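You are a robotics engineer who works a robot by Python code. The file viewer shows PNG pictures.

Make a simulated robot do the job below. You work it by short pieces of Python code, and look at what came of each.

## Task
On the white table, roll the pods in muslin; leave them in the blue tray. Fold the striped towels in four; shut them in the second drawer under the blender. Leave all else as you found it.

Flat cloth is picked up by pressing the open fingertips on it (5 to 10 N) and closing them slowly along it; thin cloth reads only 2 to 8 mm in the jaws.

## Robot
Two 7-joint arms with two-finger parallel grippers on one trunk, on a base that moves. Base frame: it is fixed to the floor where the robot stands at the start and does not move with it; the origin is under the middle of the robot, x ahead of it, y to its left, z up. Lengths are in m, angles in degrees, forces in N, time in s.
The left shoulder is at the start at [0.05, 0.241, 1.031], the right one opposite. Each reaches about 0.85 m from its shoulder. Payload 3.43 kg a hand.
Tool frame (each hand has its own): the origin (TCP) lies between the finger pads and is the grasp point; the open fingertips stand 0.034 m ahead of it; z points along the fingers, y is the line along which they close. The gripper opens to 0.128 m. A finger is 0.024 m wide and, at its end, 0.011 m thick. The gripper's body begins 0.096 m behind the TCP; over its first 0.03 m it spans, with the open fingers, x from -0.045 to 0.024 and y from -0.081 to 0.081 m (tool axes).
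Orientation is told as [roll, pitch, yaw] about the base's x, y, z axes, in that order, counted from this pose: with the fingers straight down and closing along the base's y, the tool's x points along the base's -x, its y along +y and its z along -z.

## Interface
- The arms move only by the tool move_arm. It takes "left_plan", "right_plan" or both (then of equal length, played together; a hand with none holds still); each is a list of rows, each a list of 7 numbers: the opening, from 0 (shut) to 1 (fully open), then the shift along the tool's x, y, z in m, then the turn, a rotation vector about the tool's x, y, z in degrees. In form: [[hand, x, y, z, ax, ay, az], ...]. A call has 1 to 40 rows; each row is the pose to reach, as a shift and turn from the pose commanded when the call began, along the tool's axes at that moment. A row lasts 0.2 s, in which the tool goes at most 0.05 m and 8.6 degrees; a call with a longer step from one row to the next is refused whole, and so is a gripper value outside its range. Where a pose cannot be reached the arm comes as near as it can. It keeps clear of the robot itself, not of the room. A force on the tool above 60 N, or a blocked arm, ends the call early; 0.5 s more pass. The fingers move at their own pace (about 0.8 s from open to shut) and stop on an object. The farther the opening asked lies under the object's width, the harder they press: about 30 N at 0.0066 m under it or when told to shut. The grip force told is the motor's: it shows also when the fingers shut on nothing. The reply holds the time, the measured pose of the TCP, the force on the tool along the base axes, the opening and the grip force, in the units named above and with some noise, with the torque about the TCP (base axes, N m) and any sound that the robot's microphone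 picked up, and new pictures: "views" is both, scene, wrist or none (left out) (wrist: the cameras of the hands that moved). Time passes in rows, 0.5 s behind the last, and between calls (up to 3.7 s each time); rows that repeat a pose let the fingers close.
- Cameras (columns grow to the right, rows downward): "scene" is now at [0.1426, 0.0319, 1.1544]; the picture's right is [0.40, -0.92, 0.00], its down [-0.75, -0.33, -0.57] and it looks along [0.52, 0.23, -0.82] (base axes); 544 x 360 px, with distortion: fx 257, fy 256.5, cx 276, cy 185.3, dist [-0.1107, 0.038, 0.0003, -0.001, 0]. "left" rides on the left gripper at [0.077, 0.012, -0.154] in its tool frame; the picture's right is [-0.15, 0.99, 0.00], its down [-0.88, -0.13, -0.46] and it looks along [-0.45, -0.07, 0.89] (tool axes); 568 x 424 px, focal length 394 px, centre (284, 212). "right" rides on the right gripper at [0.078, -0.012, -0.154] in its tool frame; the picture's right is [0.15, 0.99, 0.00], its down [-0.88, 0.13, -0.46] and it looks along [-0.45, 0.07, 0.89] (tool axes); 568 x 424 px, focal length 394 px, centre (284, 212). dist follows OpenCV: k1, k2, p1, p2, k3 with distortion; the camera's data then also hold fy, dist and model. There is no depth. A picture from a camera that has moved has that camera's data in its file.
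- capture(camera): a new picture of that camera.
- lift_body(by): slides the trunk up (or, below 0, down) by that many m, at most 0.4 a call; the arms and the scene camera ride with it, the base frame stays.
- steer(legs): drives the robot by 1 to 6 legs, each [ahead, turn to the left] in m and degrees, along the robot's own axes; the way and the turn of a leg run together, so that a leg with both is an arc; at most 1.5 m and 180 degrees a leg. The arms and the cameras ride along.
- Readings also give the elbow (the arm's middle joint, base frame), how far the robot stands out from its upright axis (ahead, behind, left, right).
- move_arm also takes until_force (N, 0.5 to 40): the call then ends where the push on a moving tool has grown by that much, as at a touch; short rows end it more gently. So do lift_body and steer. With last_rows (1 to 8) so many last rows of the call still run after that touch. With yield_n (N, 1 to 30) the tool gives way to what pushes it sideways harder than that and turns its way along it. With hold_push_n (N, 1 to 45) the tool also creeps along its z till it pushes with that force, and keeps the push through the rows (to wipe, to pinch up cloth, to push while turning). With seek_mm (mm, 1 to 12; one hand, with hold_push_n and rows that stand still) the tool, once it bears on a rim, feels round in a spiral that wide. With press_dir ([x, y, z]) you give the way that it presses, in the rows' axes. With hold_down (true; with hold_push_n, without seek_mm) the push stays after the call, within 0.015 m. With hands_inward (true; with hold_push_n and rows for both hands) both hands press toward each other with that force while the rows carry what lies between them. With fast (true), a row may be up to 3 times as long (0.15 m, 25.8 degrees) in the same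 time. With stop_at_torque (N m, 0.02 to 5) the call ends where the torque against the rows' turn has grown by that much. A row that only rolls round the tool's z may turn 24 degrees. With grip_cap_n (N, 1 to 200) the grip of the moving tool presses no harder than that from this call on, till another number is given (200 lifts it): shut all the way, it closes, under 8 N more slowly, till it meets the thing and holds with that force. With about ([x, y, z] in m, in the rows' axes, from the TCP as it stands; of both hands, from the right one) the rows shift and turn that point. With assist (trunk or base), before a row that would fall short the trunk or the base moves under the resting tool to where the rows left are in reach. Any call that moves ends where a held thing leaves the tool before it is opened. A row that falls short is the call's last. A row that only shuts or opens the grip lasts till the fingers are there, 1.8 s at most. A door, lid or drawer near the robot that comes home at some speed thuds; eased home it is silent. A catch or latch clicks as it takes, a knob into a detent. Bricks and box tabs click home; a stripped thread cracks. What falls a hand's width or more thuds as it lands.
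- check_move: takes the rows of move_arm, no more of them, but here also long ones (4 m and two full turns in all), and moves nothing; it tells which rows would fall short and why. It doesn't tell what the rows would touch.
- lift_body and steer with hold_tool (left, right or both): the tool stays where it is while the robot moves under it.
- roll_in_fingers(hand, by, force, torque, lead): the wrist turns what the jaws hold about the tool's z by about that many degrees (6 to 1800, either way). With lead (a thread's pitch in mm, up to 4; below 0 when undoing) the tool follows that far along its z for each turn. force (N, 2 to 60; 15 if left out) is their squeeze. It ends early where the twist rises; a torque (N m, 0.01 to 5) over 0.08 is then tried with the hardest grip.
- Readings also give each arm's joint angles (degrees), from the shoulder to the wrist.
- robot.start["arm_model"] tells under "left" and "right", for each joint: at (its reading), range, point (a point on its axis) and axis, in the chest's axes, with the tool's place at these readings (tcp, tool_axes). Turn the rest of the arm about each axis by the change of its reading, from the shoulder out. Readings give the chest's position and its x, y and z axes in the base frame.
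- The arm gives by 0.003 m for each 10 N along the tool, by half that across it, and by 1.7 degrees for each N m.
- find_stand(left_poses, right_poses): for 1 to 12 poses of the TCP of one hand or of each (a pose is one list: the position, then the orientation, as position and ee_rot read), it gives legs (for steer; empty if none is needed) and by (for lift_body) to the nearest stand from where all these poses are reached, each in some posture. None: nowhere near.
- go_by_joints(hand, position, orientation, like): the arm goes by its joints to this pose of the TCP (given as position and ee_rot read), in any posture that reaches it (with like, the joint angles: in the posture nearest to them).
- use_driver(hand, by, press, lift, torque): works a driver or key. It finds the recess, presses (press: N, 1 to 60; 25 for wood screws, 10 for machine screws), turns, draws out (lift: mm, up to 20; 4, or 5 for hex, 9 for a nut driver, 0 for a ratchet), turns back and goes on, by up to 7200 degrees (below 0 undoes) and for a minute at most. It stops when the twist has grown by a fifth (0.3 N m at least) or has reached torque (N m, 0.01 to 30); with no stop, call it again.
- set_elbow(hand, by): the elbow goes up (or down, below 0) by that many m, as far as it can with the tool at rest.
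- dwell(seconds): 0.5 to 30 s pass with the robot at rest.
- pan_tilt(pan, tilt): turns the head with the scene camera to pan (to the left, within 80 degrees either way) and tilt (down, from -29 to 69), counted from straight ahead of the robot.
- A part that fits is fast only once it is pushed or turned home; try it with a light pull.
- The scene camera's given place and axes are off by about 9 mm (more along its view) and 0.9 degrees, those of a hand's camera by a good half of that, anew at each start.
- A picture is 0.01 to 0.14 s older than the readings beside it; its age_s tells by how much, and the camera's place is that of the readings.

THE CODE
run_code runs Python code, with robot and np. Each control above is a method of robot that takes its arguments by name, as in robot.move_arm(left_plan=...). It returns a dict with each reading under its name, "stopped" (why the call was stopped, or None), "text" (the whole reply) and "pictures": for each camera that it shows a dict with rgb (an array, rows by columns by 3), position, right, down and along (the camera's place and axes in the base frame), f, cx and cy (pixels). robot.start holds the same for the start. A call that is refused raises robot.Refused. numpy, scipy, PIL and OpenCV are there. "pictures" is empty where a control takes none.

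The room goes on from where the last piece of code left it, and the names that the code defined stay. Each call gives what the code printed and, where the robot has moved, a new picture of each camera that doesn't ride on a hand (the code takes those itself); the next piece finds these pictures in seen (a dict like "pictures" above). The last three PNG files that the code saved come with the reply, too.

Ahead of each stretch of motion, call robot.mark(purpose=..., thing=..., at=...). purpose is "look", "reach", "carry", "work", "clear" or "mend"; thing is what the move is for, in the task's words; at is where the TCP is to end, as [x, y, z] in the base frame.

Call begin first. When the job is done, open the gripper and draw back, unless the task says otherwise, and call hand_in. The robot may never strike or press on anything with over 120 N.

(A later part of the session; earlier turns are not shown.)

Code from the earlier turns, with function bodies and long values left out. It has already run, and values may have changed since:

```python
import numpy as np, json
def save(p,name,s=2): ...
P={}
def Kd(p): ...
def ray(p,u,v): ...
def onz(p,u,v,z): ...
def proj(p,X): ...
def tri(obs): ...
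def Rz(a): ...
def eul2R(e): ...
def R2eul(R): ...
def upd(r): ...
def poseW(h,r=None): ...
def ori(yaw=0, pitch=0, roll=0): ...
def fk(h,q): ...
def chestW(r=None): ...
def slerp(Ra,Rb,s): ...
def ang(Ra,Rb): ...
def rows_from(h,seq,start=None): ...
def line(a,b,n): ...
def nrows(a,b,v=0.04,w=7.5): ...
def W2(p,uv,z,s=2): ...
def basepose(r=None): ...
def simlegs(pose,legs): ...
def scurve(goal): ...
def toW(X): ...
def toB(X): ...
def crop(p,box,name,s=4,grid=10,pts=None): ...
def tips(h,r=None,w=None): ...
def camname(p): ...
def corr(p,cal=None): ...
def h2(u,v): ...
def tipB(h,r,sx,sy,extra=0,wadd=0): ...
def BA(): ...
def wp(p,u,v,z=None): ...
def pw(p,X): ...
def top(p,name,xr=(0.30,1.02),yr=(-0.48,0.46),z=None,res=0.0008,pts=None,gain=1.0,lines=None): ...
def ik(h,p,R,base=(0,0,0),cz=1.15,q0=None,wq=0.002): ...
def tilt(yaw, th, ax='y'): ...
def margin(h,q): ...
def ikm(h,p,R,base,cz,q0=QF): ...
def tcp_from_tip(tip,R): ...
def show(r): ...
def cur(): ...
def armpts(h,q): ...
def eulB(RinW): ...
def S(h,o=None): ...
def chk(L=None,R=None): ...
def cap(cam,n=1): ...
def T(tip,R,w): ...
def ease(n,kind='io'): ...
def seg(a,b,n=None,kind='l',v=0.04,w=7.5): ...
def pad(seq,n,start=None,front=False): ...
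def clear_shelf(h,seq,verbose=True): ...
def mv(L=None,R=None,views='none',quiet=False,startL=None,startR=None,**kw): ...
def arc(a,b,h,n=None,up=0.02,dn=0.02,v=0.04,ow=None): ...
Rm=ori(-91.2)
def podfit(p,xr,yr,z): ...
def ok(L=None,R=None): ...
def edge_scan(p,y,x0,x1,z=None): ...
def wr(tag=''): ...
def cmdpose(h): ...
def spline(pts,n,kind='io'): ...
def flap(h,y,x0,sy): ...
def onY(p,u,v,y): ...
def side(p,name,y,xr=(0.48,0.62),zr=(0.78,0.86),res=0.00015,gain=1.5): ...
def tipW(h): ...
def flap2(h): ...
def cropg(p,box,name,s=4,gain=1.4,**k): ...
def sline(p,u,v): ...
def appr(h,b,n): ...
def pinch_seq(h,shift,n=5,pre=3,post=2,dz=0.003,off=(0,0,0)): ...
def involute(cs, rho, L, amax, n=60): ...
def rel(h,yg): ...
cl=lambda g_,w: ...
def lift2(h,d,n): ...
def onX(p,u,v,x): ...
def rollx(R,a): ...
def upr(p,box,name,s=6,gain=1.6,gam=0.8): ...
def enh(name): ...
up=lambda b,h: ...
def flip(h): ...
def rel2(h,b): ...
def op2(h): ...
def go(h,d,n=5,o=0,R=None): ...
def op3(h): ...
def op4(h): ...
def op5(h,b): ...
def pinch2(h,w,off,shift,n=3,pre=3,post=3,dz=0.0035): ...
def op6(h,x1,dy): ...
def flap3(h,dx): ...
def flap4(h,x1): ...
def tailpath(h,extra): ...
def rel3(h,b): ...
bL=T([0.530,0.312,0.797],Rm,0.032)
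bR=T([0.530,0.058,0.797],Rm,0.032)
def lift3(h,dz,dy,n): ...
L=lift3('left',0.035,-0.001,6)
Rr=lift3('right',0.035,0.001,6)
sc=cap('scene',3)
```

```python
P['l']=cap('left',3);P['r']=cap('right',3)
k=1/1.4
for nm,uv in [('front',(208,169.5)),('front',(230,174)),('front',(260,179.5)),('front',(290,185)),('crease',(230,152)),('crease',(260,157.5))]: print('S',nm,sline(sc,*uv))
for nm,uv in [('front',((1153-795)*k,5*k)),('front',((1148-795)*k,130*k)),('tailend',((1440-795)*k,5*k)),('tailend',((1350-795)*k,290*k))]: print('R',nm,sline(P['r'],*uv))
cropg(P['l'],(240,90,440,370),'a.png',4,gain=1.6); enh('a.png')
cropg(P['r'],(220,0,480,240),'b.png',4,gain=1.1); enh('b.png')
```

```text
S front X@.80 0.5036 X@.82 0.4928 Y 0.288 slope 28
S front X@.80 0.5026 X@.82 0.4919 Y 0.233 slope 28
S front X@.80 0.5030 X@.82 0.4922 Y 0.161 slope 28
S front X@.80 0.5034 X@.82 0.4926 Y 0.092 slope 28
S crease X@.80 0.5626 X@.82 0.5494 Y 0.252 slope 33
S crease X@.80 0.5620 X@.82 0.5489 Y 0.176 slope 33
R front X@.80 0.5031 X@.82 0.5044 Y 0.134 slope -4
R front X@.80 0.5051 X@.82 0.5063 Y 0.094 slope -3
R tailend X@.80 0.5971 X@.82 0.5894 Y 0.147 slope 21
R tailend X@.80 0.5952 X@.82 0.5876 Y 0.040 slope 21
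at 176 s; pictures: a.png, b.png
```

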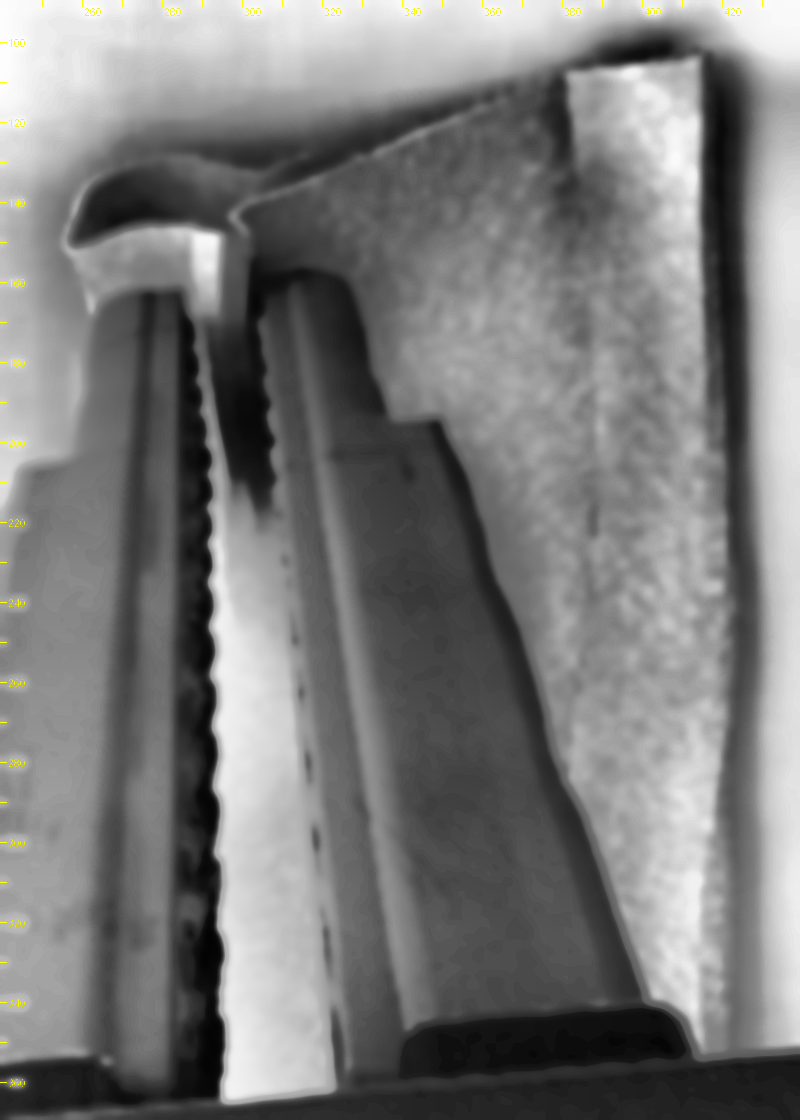

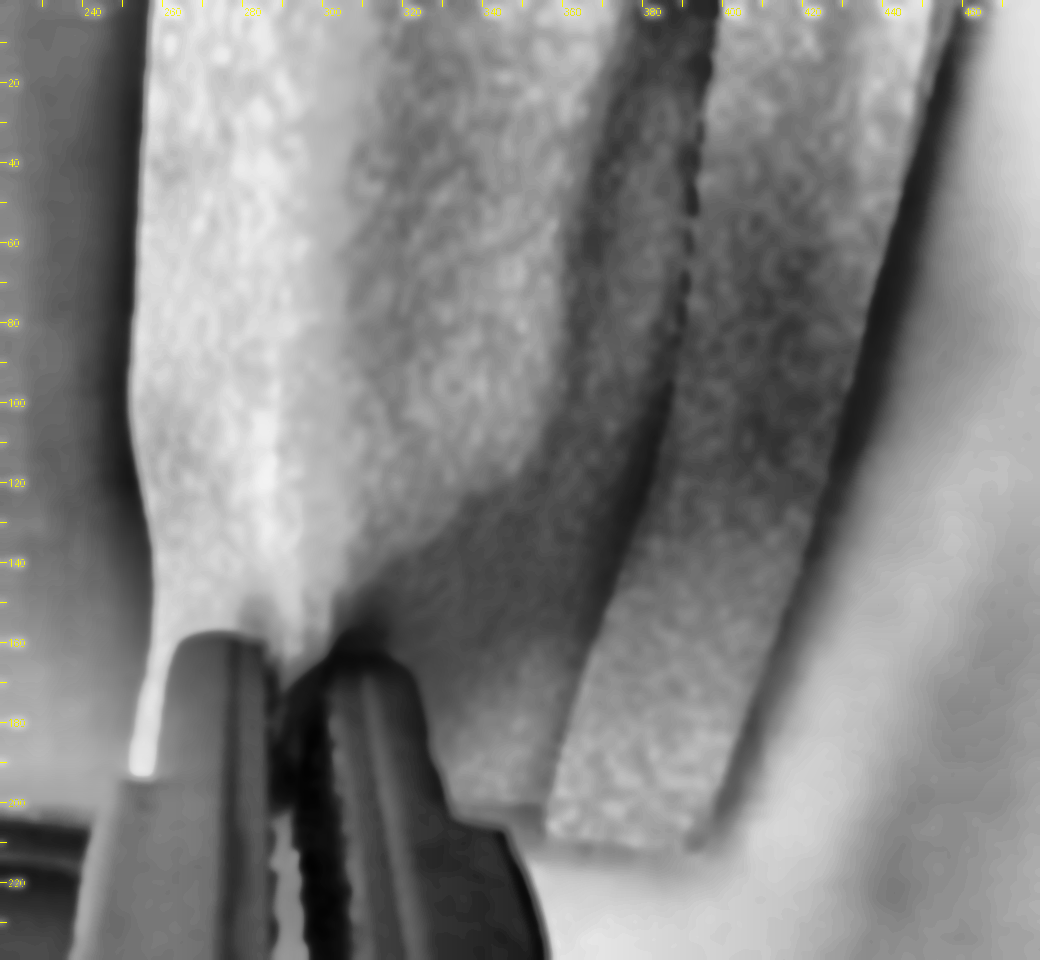

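```python
robot.mark(purpose="mend", thing="pods in muslin", at=list(toB([0.531,0.056,0.826])))
def regrip(h,y):
    t0=tipW(h)
    a=T([0.541,t0[1],0.812],Rm,0); o=T([0.543,t0[1],0.812],Rm,0.02); c=T([0.545,y,0.826],Rm,0.045); d=T([0.531,y,0.822],Rm,0.080); e=T([0.531,y,0.7955],Rm,0.080)
    return seg(S(h,0),a,n=3)+[o]+seg(o,c,n=2)+seg(c,d,n=2)+seg(d,e,n=4,kind='o')
L=regrip('left',0.313);Rr=regrip('right',0.057); ok(L,Rr)
r=mv(L,Rr)
wr(); sc=cap('scene',3); top(sc,'t.png',xr=(0.46,0.66),yr=(0.0,0.36),z=0.80,res=0.0003,gain=1.3)
```

```text
left tcp [0.5313 0.3127 0.8295] tip [0.531  0.3126 0.7955] eul [ -0.4  -0.2 -91.1] w 0.0805 g 0.0 F [0.9 0.4 0.8] q [68, 26, -81, 80, 71, -86, -57]
right tcp [0.5309 0.057  0.8289] tip [0.5309 0.0569 0.7949] eul [  0.   -0.2 -91.5] w 0.0795 g 0.0 F [ 0.4 -0.   0.1] q [76, 30, -97, 99, -104, 78, 1]
t 178.4 base [ 0.085  0.025 18.3  ] cz 1.2009 stopped None
["left joints allow a turn about the tool's z of: [110.0, -280.0]", "right joints allow a turn about the tool's z of: [190.0, -170.0]"]
at 178 s; pictures: scene, wr.png, t.png
```

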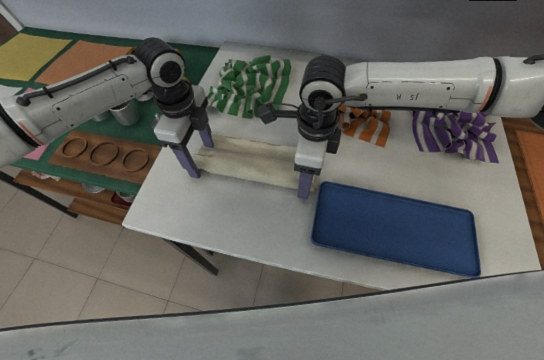

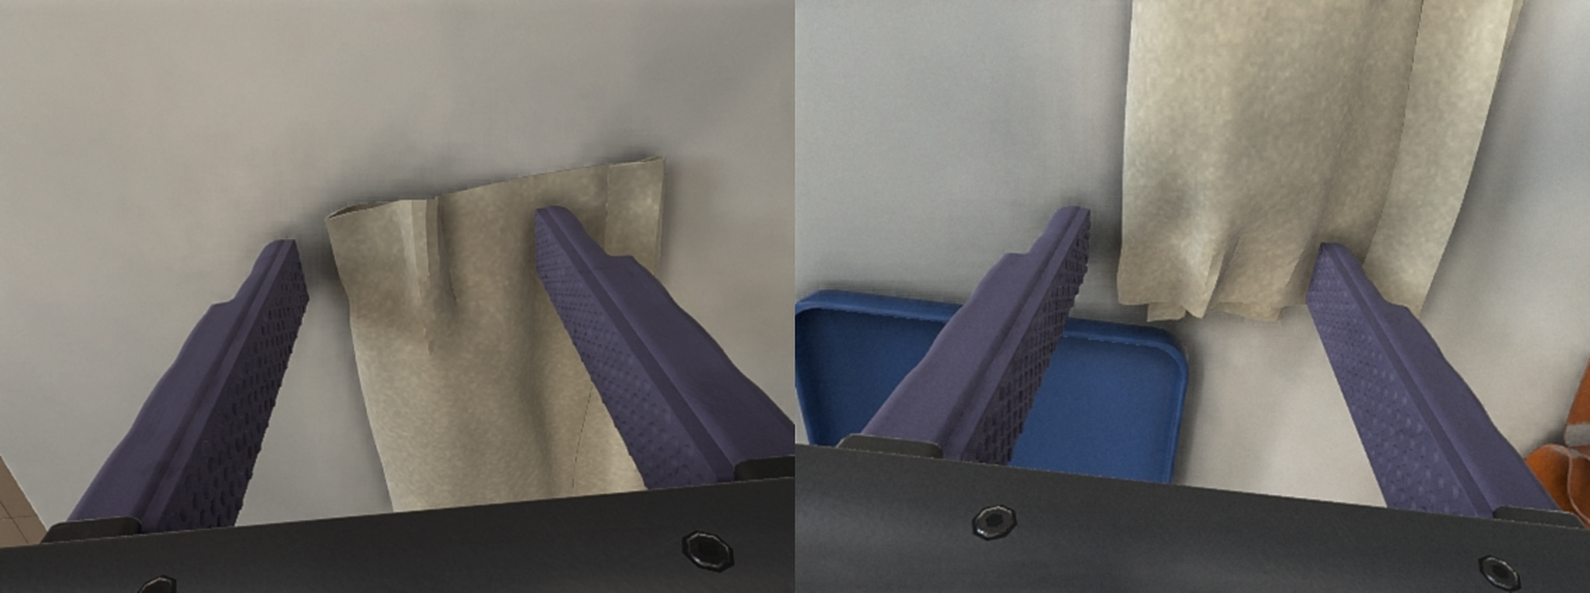

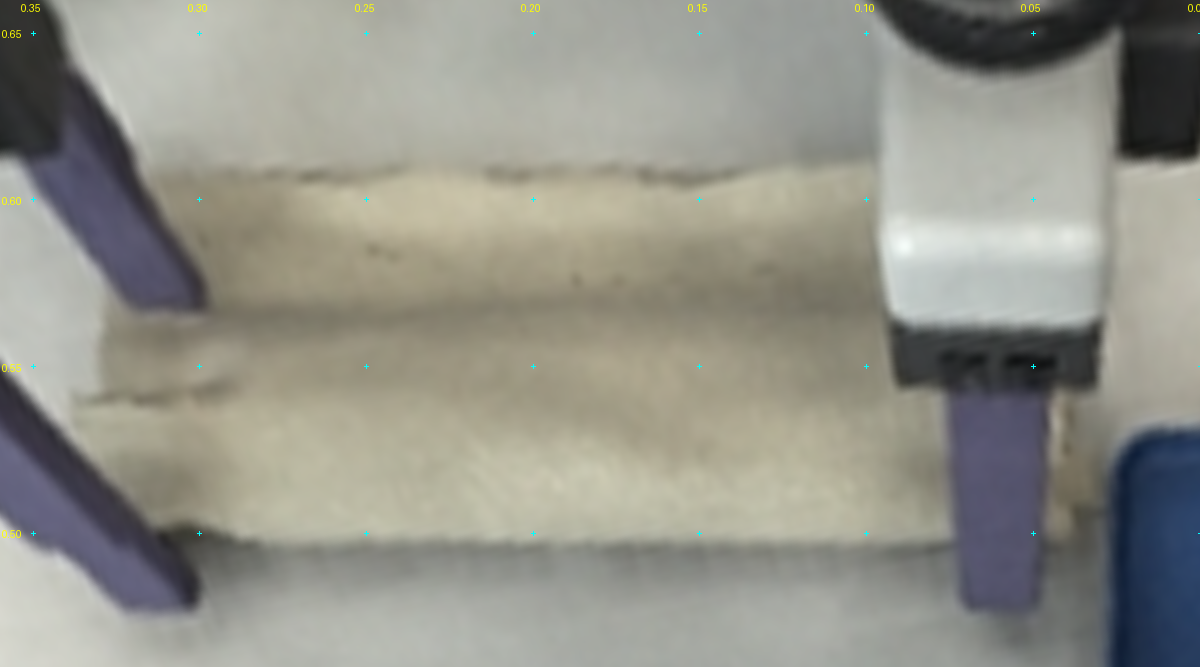

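```python
L=pinch_seq('left',[0,0,0],dz=0.0035,n=9,post=4); Rr=pinch_seq('right',[0,0,0],dz=0.003,n=9,post=4)
r=mv(L,Rr,hold_push_n=3)
wr(); sc=cap('scene',3); cropg(sc,(160,120,340,210),'s.png',8,gain=1.3)
```

```text
left tcp [0.5309 0.3124 0.8258] tip [0.5309 0.3123 0.7918] eul [  0.1  -0.2 -91.2] w 0.0033 g 27.1 F [ 0.7 -0.5  2.7] q [67, 26, -81, 80, 71, -85, -57]
right tcp [0.5304 0.0574 0.8252] tip [0.5306 0.0573 0.7912] eul [  0.3  -0.2 -91.6] w 0.0069 g 6.3 F [0.4 0.3 2.9] q [76, 29, -97, 99, -105, 78, 1]
t 188.5 base [ 0.085  0.025 18.3  ] cz 1.2009 stopped None
["left joints allow a turn about the tool's z of: [110.0, -280.0]", "right joints allow a turn about the tool's z of: [200.0, -170.0]"]
at 189 s; pictures: scene, wr.png, s.png
```

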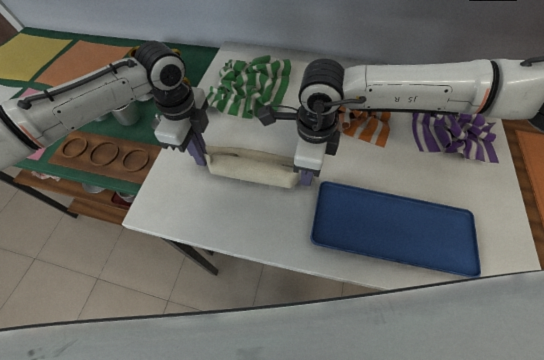

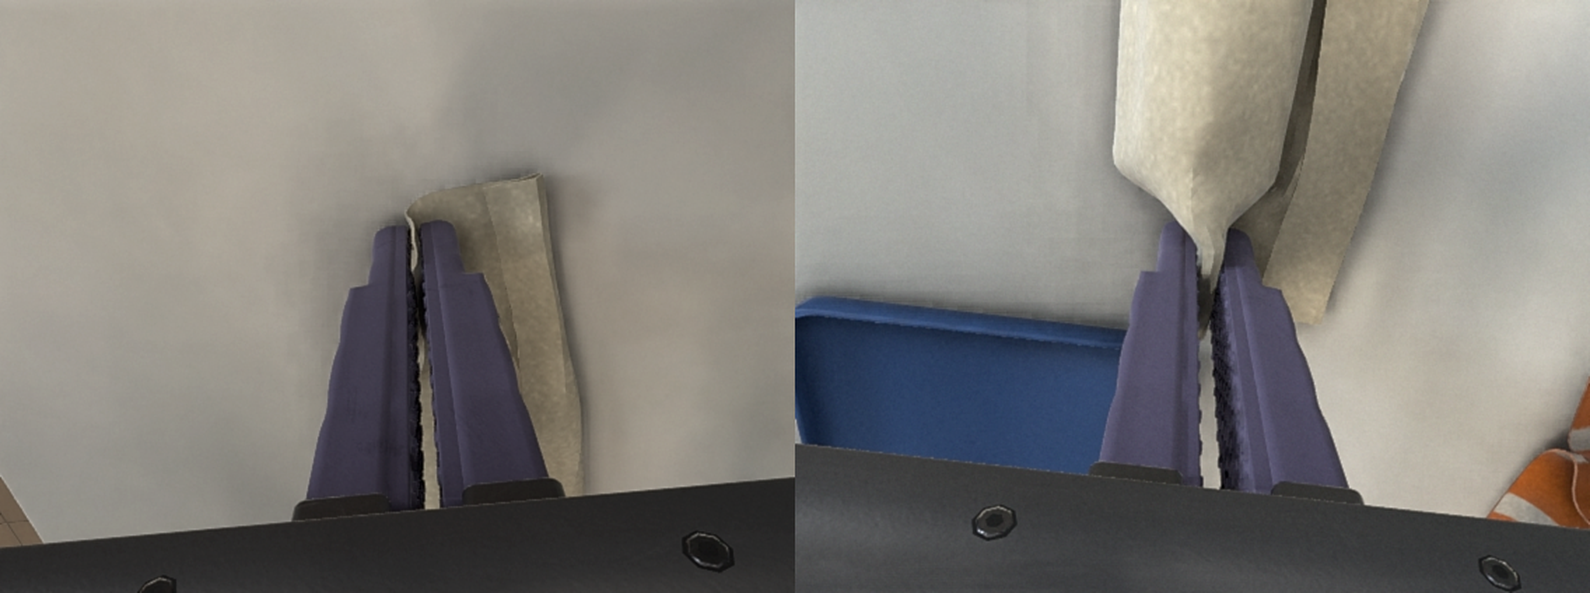

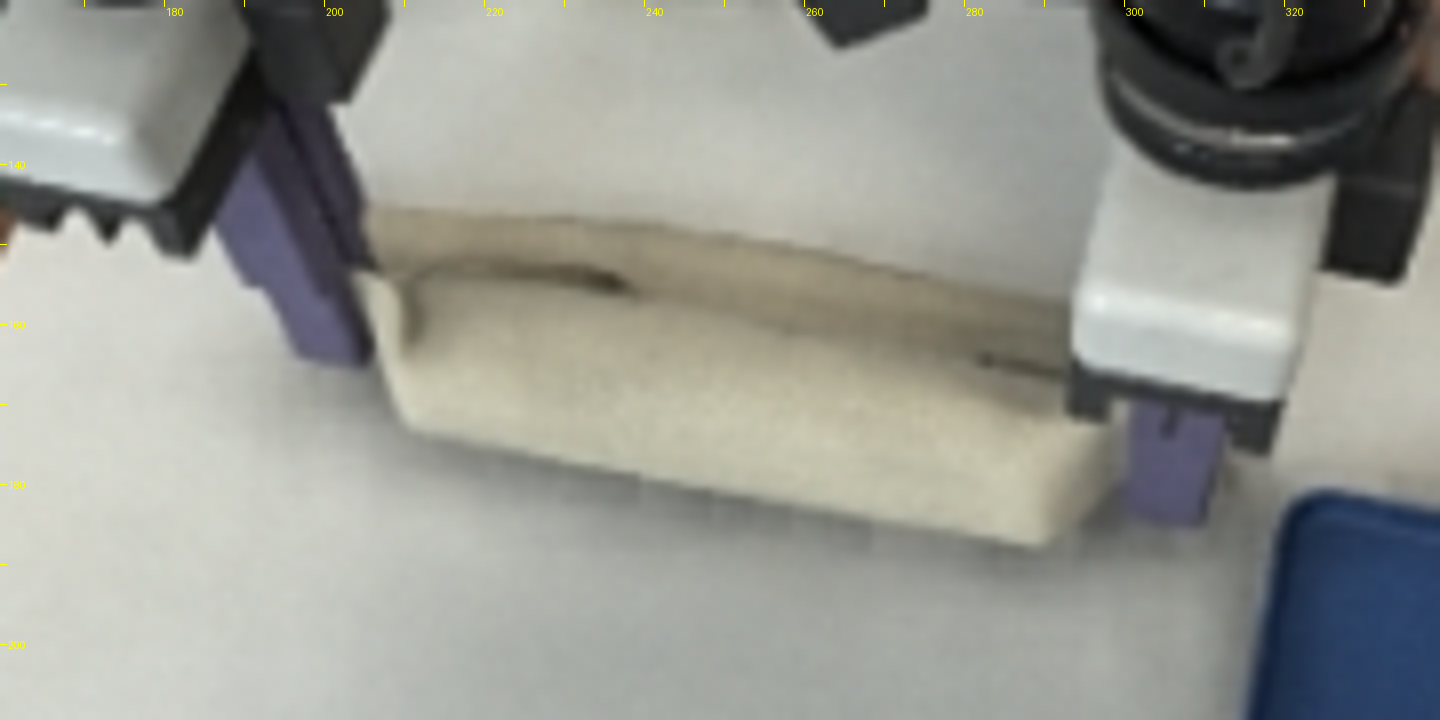

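```python
robot.mark(purpose="carry", thing="pods in muslin", at=list(toB([0.475,-0.27,0.835])))
R_before=cap('right',2)
L=lift3('left',0.03,-0.001,6)[1:];Rr=lift3('right',0.03,0.001,6)[1:]
r=mv(L,Rr,startL=cmdpose('left'),startR=cmdpose('right'))
wr(); sc=cap('scene',3); cropg(sc,(160,120,340,210),'s.png',8,gain=1.3)
```

```text
left tcp [0.5315 0.3121 0.8549] tip [0.5313 0.3121 0.8209] eul [ -0.3   0.1 -91.1] w 0.0033 g 27.6 F [ 0.7  0.4 -0.5] q [70, 27, -80, 82, 72, -89, -56]
right tcp [0.5313 0.0578 0.8543] tip [0.531  0.0578 0.8203] eul [ -0.4   0.1 -91.1] w 0.0066 g 6.4 F [ 1.   0.6 -3.2] q [78, 30, -95, 100, -102, 81, 1]
t 190.2 base [ 0.085  0.025 18.3  ] cz 1.2009 stopped None
["left joints allow a turn about the tool's z of: [110.0, -250.0]", "right joints allow a turn about the tool's z of: [190.0, -170.0]"]
at 190 s; pictures: scene, wr.png, s.png
```

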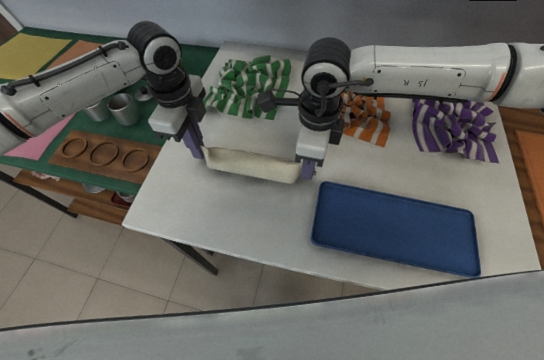

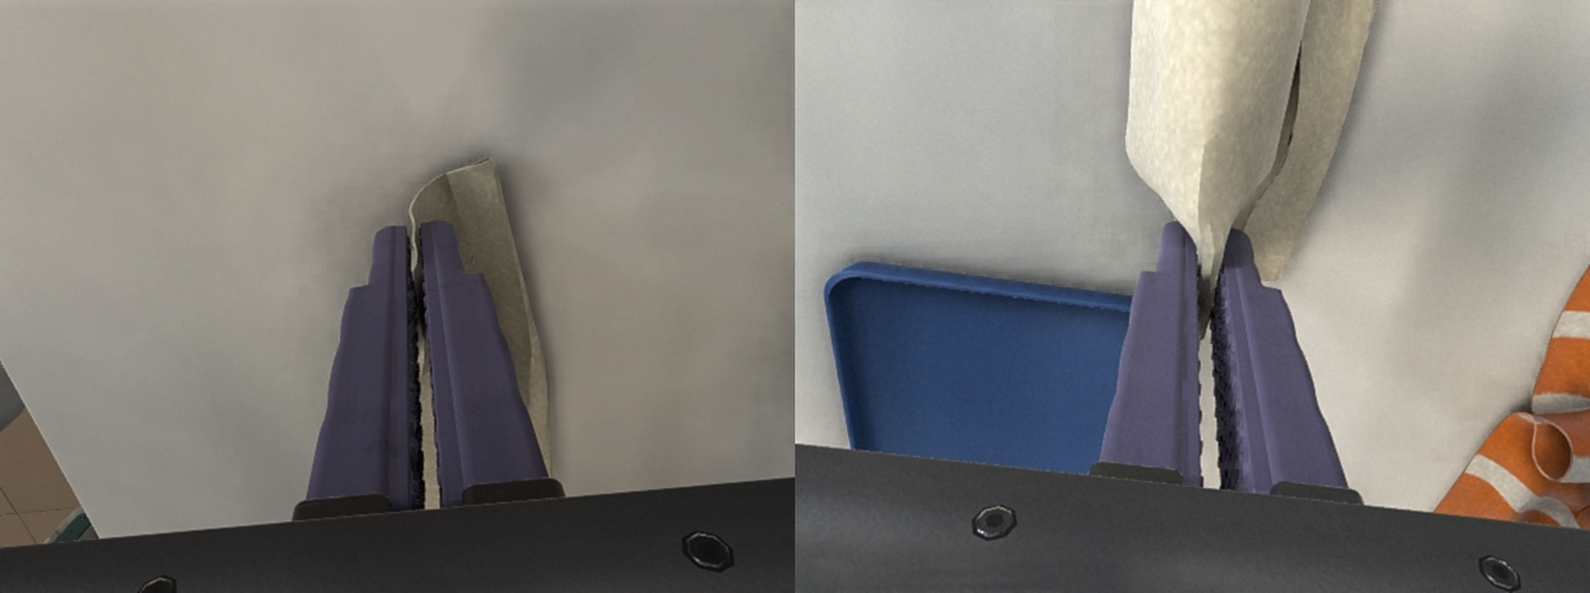

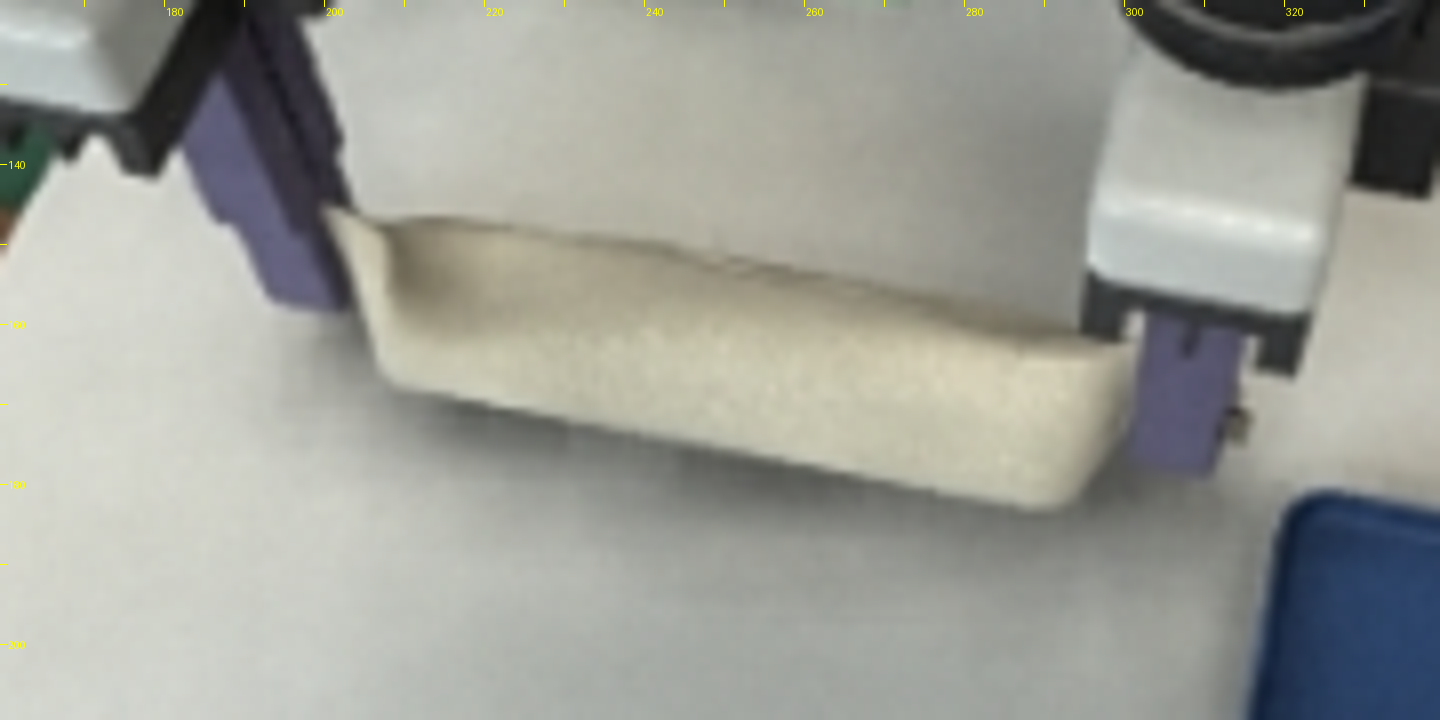

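```python
def carry(h,y1):
    t0=tipW(h)
    pts=[[t0[0],t0[1],t0[2]],[0.525,t0[1]-0.008,0.850],[0.505,t0[1]-0.06,0.866],[0.445,y1+0.07,0.866],[0.420,y1+0.004,0.858]]
    s=[T(p,Rm,0) for p in spline(pts,13)]
    pts=[[0.420,y1+0.004,0.858],[0.418,y1,0.842],[0.430,y1,0.826],[0.452,y1,0.810],[0.476,y1,0.799]]
    return s+[T(p,Rm,0) for p in spline(pts,10)]
dy=tipW('left')[1]-tipW('right')[1]; print(dy)
L=carry('left',-0.147+dy/2);Rr=carry('right',-0.147-dy/2)
L=[(p+[0.002*min(1,i/12),0,0],R,o) for i,(p,R,o) in enumerate(L)]; Rr=[(p-[0.002*min(1,i/12),0,0],R,o) for i,(p,R,o) in enumerate(Rr)]
print(chk(L,Rr)); clear_shelf('right',Rr);clear_shelf('left',L)
```

```text
0.2543096332303115
every row is in reach
right shelf clearance 0.085 joint margin 2 ik err 0.0000
left shelf clearance 0.087 joint margin 6 ik err 0.0000
at 190 s; pictures: scene
```

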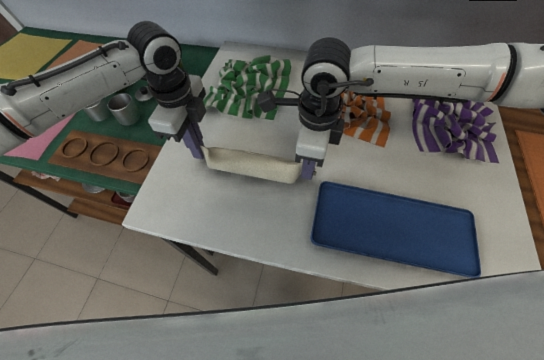

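```python
r=mv(L[:13],Rr[:13])
wr(); sc=cap('scene',3); cropg(sc,(280,140,520,300),'s.png',5,gain=1.3)
```

```text
left tcp [ 0.4215 -0.0162  0.891 ] tip [ 0.4213 -0.0161  0.857 ] eul [ -0.2   0.1 -91.1] w 0.0033 g 27.3 F [0.7 0.2 0.6] q [69, -12, -85, 88, 69, -98, -11]
right tcp [ 0.4175 -0.2701  0.8923] tip [ 0.4176 -0.2702  0.8583] eul [  0.2  -0.2 -91.1] w 0.0066 g 5.3 F [ 0.4  2.2 -1.1] q [78, 106, -99, 143, -105, 75, -33]
t 193.2 base [ 0.085  0.025 18.3  ] cz 1.1998 stopped None
["left joints allow a turn about the tool's z of: [160.0, -100.0]", "right joints allow a turn about the tool's z of: [200.0, -140.0]"]
at 193 s; pictures: scene, wr.png, s.png
```

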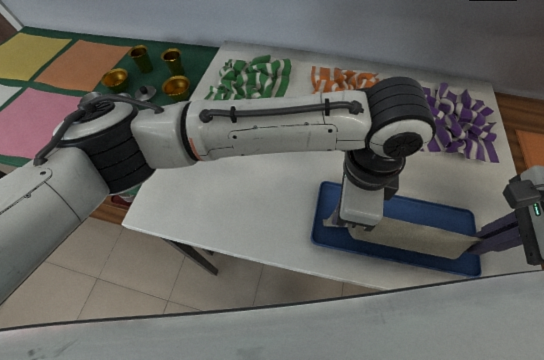

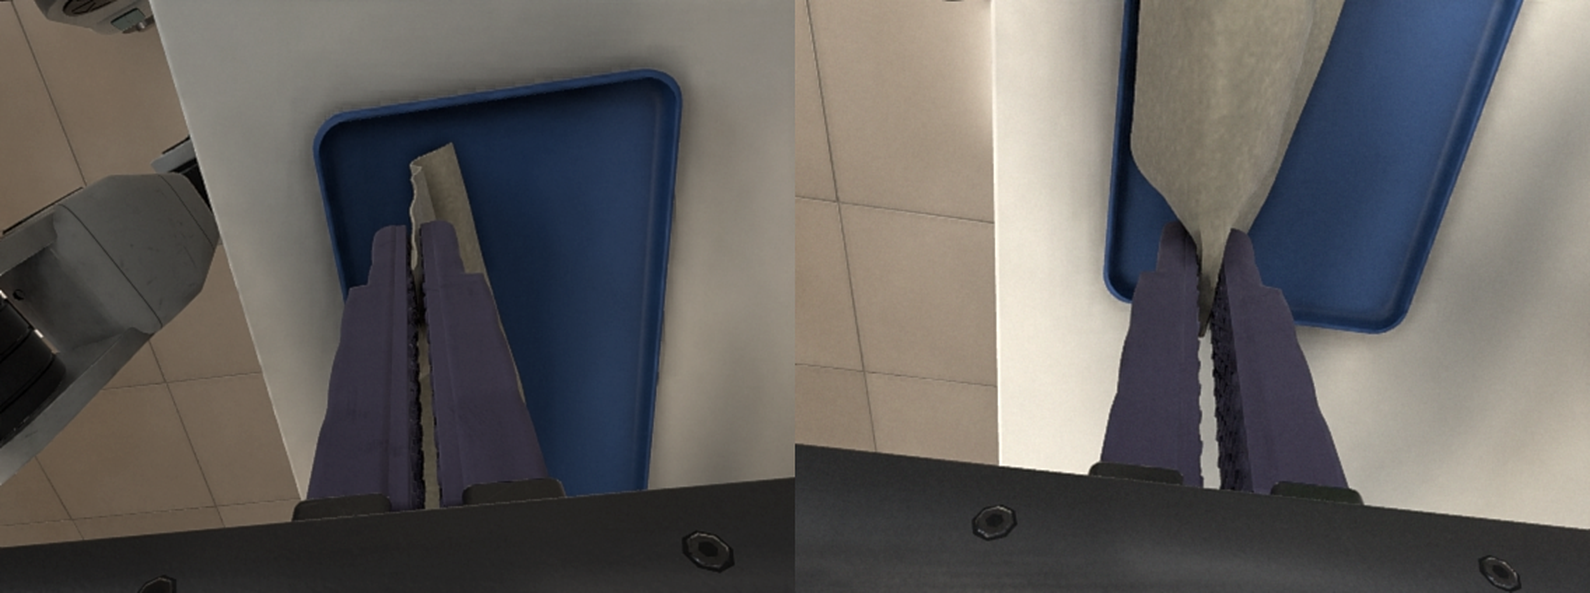

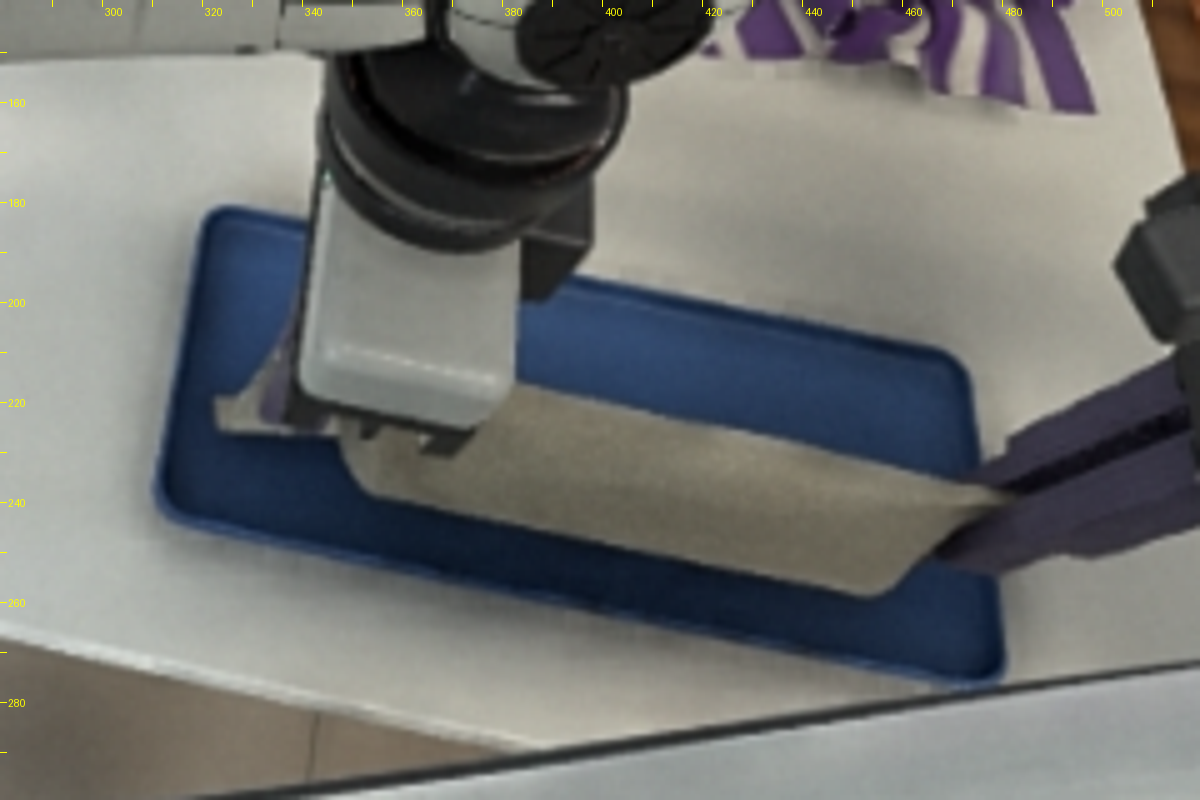

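```python
r=mv(L[13:],Rr[13:])
wr(); sc=cap('scene',3); cropg(sc,(280,140,520,300),'s.png',5,gain=1.3)
```

```text
left tcp [ 0.4781 -0.0198  0.834 ] tip [ 0.4782 -0.0199  0.8   ] eul [  0.1  -0.1 -91.4] w 0.0033 g 27.2 F [ 0.2  0.  -0.3] q [69, -16, -92, 69, 70, -86, -23]
right tcp [ 0.4742 -0.2737  0.8333] tip [ 0.4742 -0.2736  0.7993] eul [  0.    0.3 -91.1] w 0.0066 g 6.2 F [-1.2  0.2 -0.2] q [74, 94, -104, 127, -108, 66, -34]
t 196.2 base [ 0.085  0.025 18.3  ] cz 1.2007 stopped None
["left joints allow a turn about the tool's z of: [150.0, 0.0]", "right joints allow a turn about the tool's z of: [200.0, -130.0]"]
at 196 s; pictures: scene, wr.png, s.png
```

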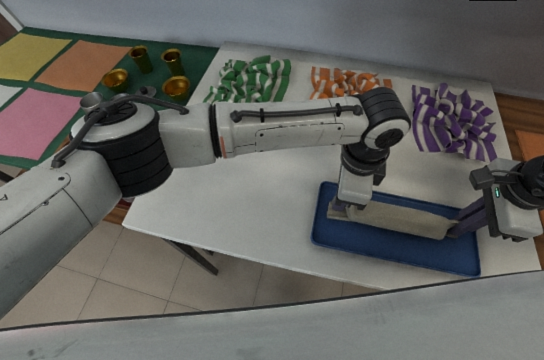

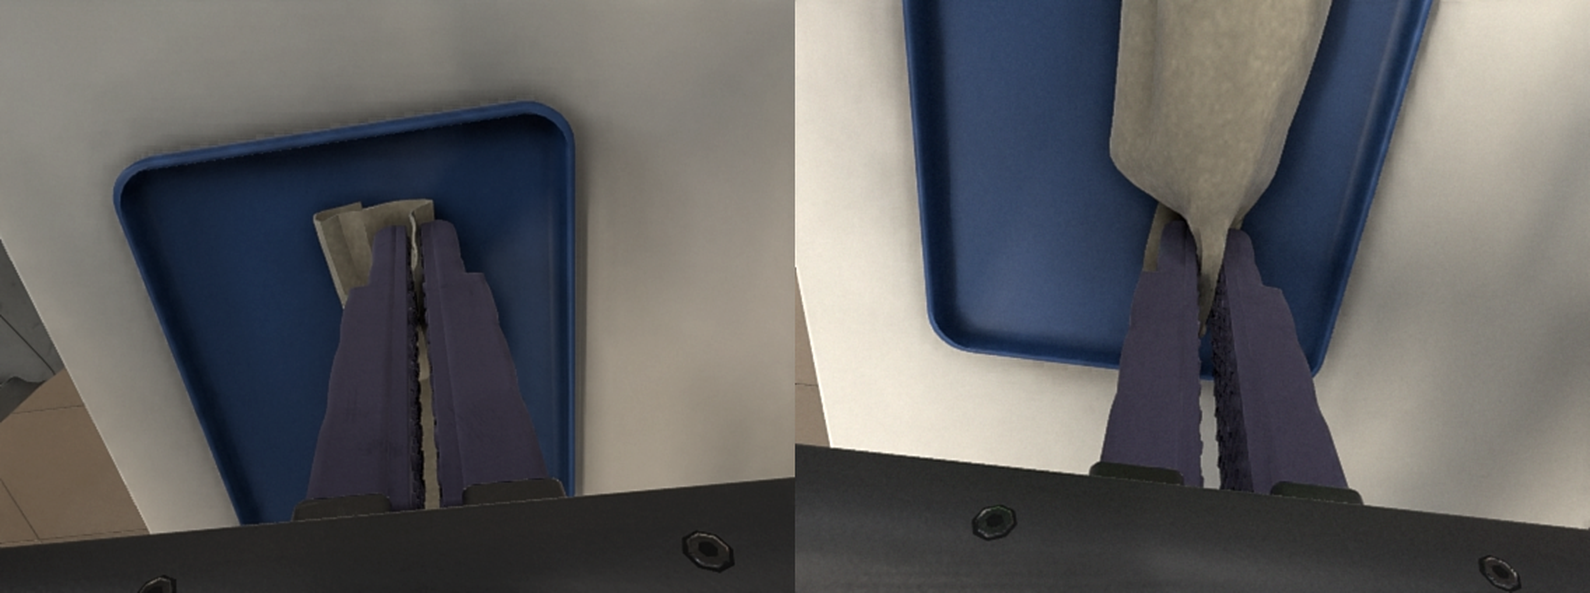

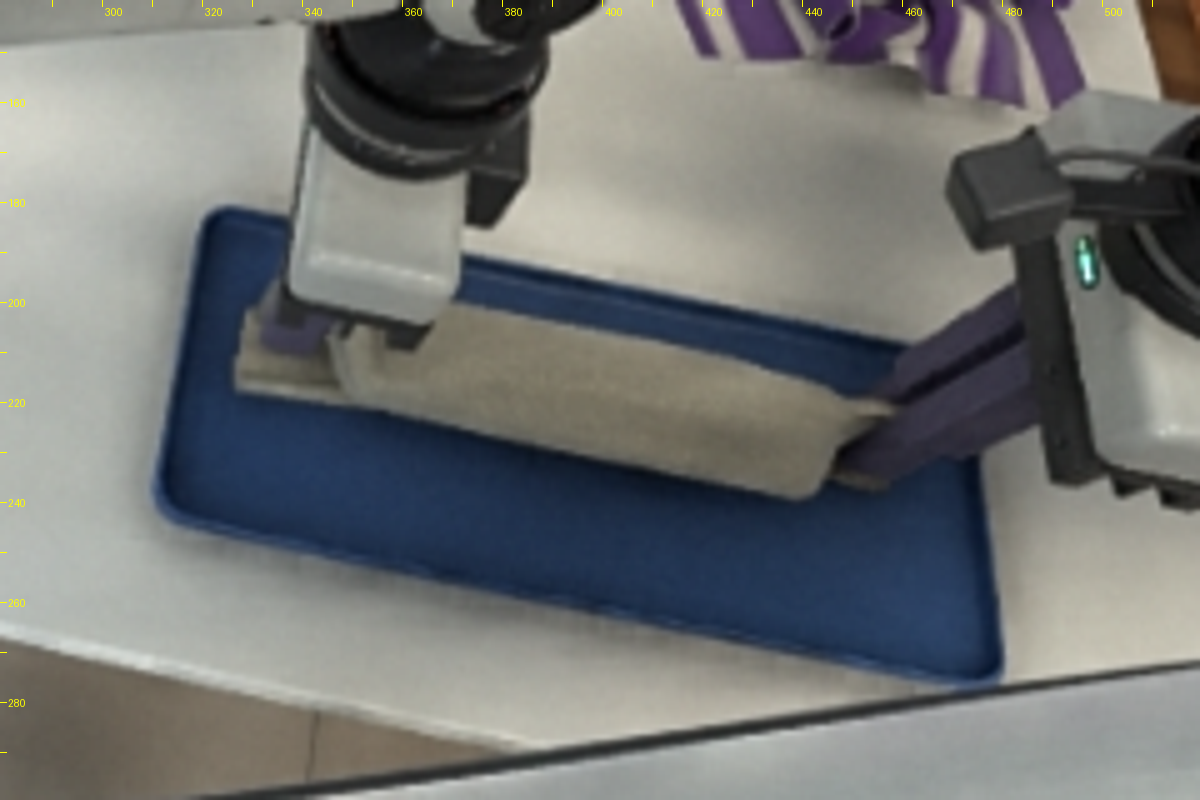

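```python
robot.mark(purpose="clear", thing="pods in muslin", at=list(toB([0.47,-0.27,0.91])))
def clr(h,d,w=0.03):
    a=S(h,0.024/0.128); b=(a[0]+[0,0,0.045],a[1],w/0.128); c=(a[0]+np.array(d),a[1],w/0.128)
    return [a,a]+seg(a,b,n=3)+seg(b,c,n=3)
L=clr('left',[-0.01,0.07,0.07]);Rr=clr('right',[0.01,0.0,0.08]); ok(L,Rr)
r=mv(L,Rr)
wr(); sc=cap('scene',3); top(sc,'t.png',xr=(0.35,0.56),yr=(-0.34,0.05),z=0.803,res=0.0003,gain=1.4)
```

```text
left tcp [0.4681 0.0501 0.9037] tip [0.4682 0.0499 0.8697] eul [  0.2  -0.4 -91.5] w 0.0304 g 0.0 F [0.5 1.  0.4] q [75, -3, -86, 88, 75, -94, -20]
right tcp [ 0.4835 -0.2738  0.9127] tip [ 0.4836 -0.2736  0.8787] eul [  0.1   0.3 -91.1] w 0.0307 g 0.1 F [ 1.9 -0.2 -0.7] q [80, 98, -92, 131, -97, 80, -38]
t 203.2 base [ 0.085  0.025 18.3  ] cz 1.2003 stopped None
["left joints allow a turn about the tool's z of: [150.0, -200.0]", "right joints allow a turn about the tool's z of: [210.0, -130.0]"]
at 203 s; pictures: scene, wr.png, t.png
```

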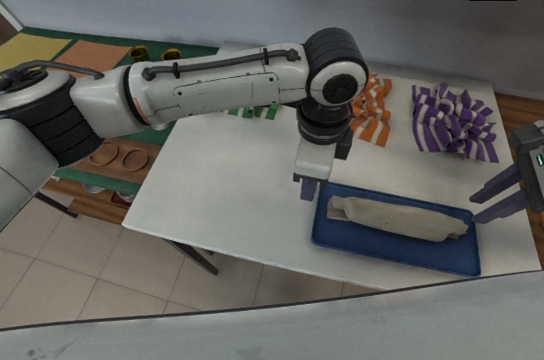

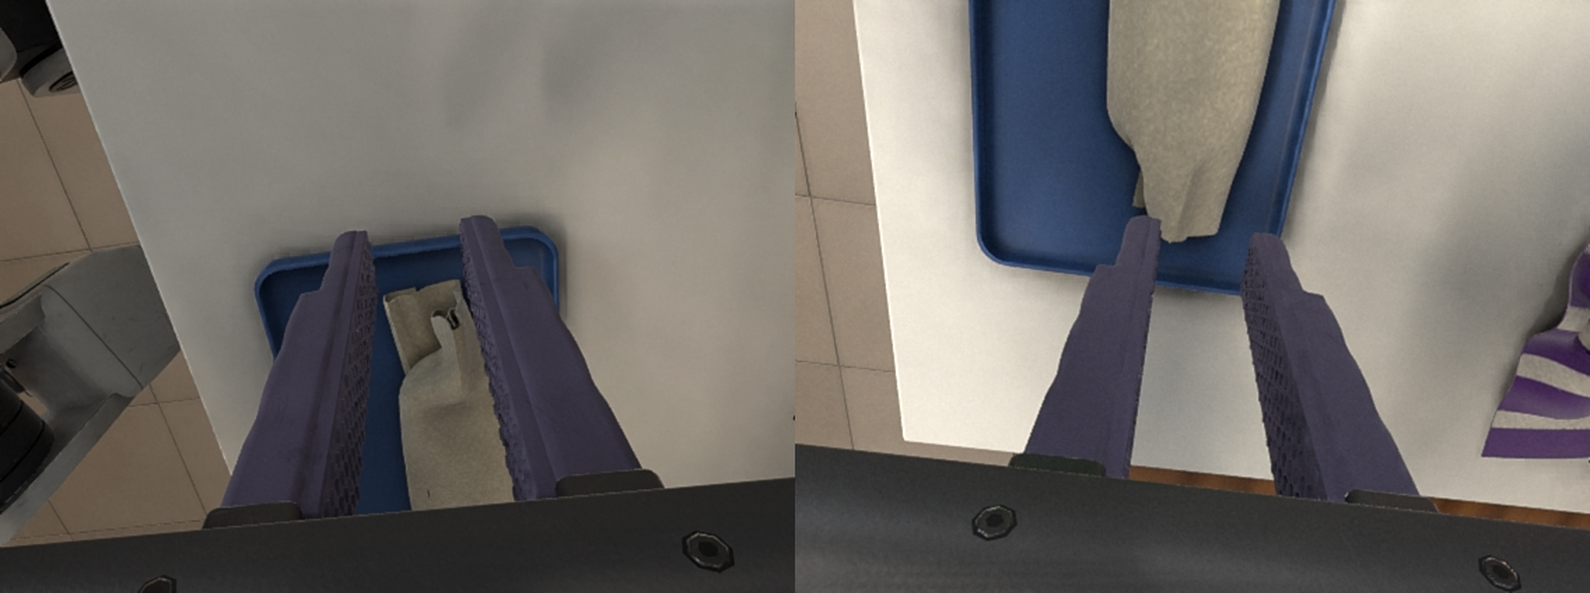

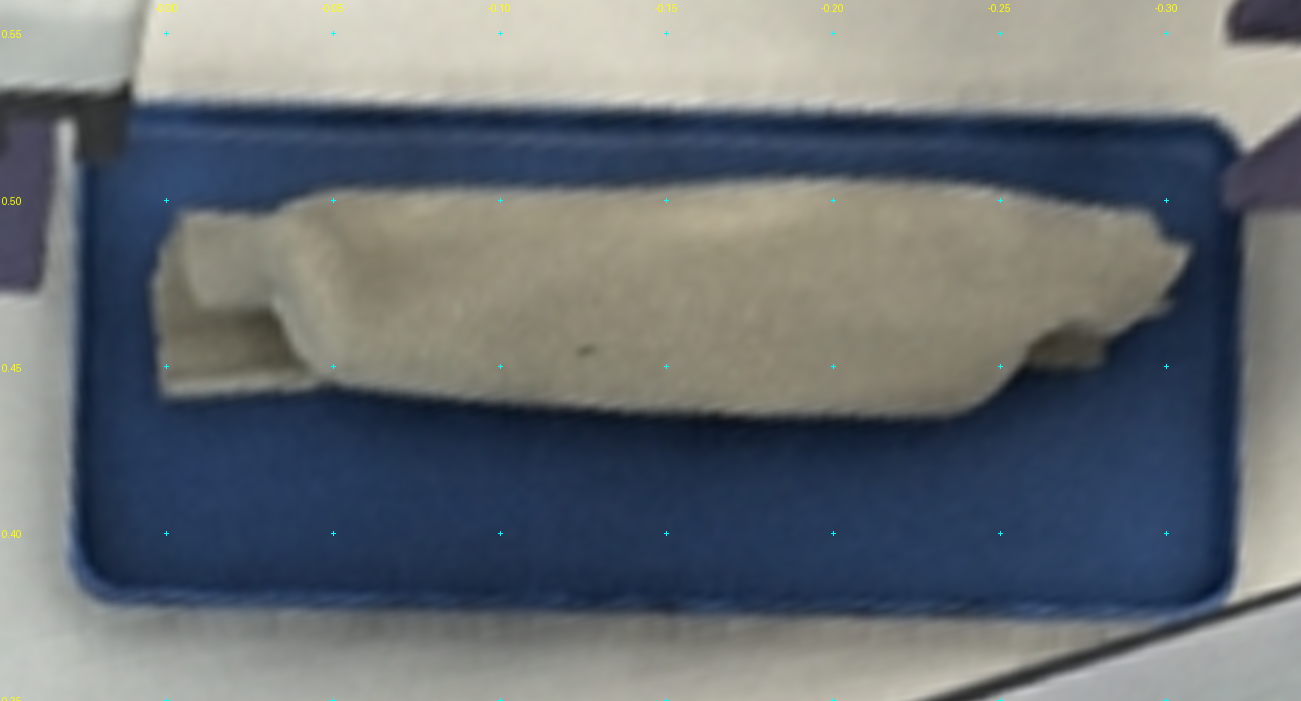

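```python
QL=[75,30,-85,90,75,-85,40]; QR=[80,30,-95,95,-100,80,-110]
def tl(yaw,th): return tilt(yaw,th)
def evalstand(base,cz,poses):
    out=[]
    for h,p,R in poses:
        q,e1,e2,pts=ik(h,tcp_from_tip(p,R),R,base,cz,QL if h=='left' else QR)
        c=pts[5]; sh=np.hypot(max(0.672-c[0],0),max(1.146-c[2],c[2]-1.17,0))-0.062
        out.append('%s%d/e%d%s%s'%(h[0],margin(h,q),q[3],'!%d'%(e1*1000) if e1>0.002 or e2>1 else '','S' if sh<0.015 else ''))
    print(base,cz,' '.join(out))
G=[('left',[0.705,0.37,0.792],tl(0,18)),('right',[0.705,0.195,0.792],tl(0,18))]
O=[('left',[0.705,0.075,0.792],tl(0,18)),('right',[0.68,-0.10,0.792],tl(0,18))]
F=[('left',[0.54,0.36,1.12],tl(0,50)),('right',[0.54,0.10,1.12],tl(0,50)),('left',[0.40,0.36,1.11],tl(0,20)),('right',[0.40,0.10,1.11],tl(0,20)),('left',[0.39,0.36,0.795],tl(0,10)),('right',[0.39,0.10,0.795],tl(0,10)),('left',[0.46,0.36,0.795],tl(0,0)),('left',[0.46,0.09,0.795],tl(0,0))]
for base,cz in [((0.085,0.025,18.3),1.2),((0.085,0.025,10),1.2),((0.085,0.025,10),1.15),((0.115,0.032,12),1.2),((0.115,0.032,12),1.15)]:
    evalstand(base,cz,G+O+F)
Pp=[('left',[0.69,-0.235,0.792],tl(0,18)),('right',[0.70,-0.405,0.792],tl(0,18))]
for base,cz in [((0.085,0.025,-25),1.2),((0.115,0.032,-20),1.2),((0.115,0.032,-30),1.2)]: evalstand(base,cz,Pp)
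```

```text
(0.085, 0.025, 18.3) 1.2 l32/e35 r19/e42 l1/e27!7 r43/e99 l16/e127 r1/e122 l13/e125 r13/e118 l22/e121 r22/e118 l33/e96 l26/e89
(0.085, 0.025, 10) 1.2 l50/e55 r1/e17!3 l14/e41 r45/e90 l9/e134 r4/e116 l11/e132 r13/e113 l15/e128 r24/e112 l36/e105 l26/e97
(0.085, 0.025, 10) 1.15 l47/e60 r2/e22 l16/e48 r44/e94 l13/e130 r4/e112 l4/e125 r11/e107 l11/e132 r21/e115 l30/e108 l22/e101
(0.115, 0.032, 12) 1.2 l52/e64 r13/e42 l15/e51 r42/e100 l5/e138 r1/e122 l8/e135 r15/e117 l11/e132 r20/e117 l33/e110 l25/e101
(0.115, 0.032, 12) 1.15 l46/e68 r15/e48 l17/e56 r39/e104 l9/e134 r1/e118 l4/e128 r12/e111 l6/e137 r18/e121 l29/e114 l21/e104
(0.085, 0.025, -25) 1.2 l5/e14 r1/e33!19
(0.115, 0.032, -20) 1.2 l1/e19!4 r1/e45!5
(0.115, 0.032, -30) 1.2 l22/e45 r1/e36!18
at 203 s; pictures: none, as the robot has not moved
```

```python
import inspect
P['s']=cap('scene',4); save(P['s'],'s.png'); top(P['s'],'top.png',gain=1.2)
```

```text
at 203 s; pictures: s.png, top.png
```

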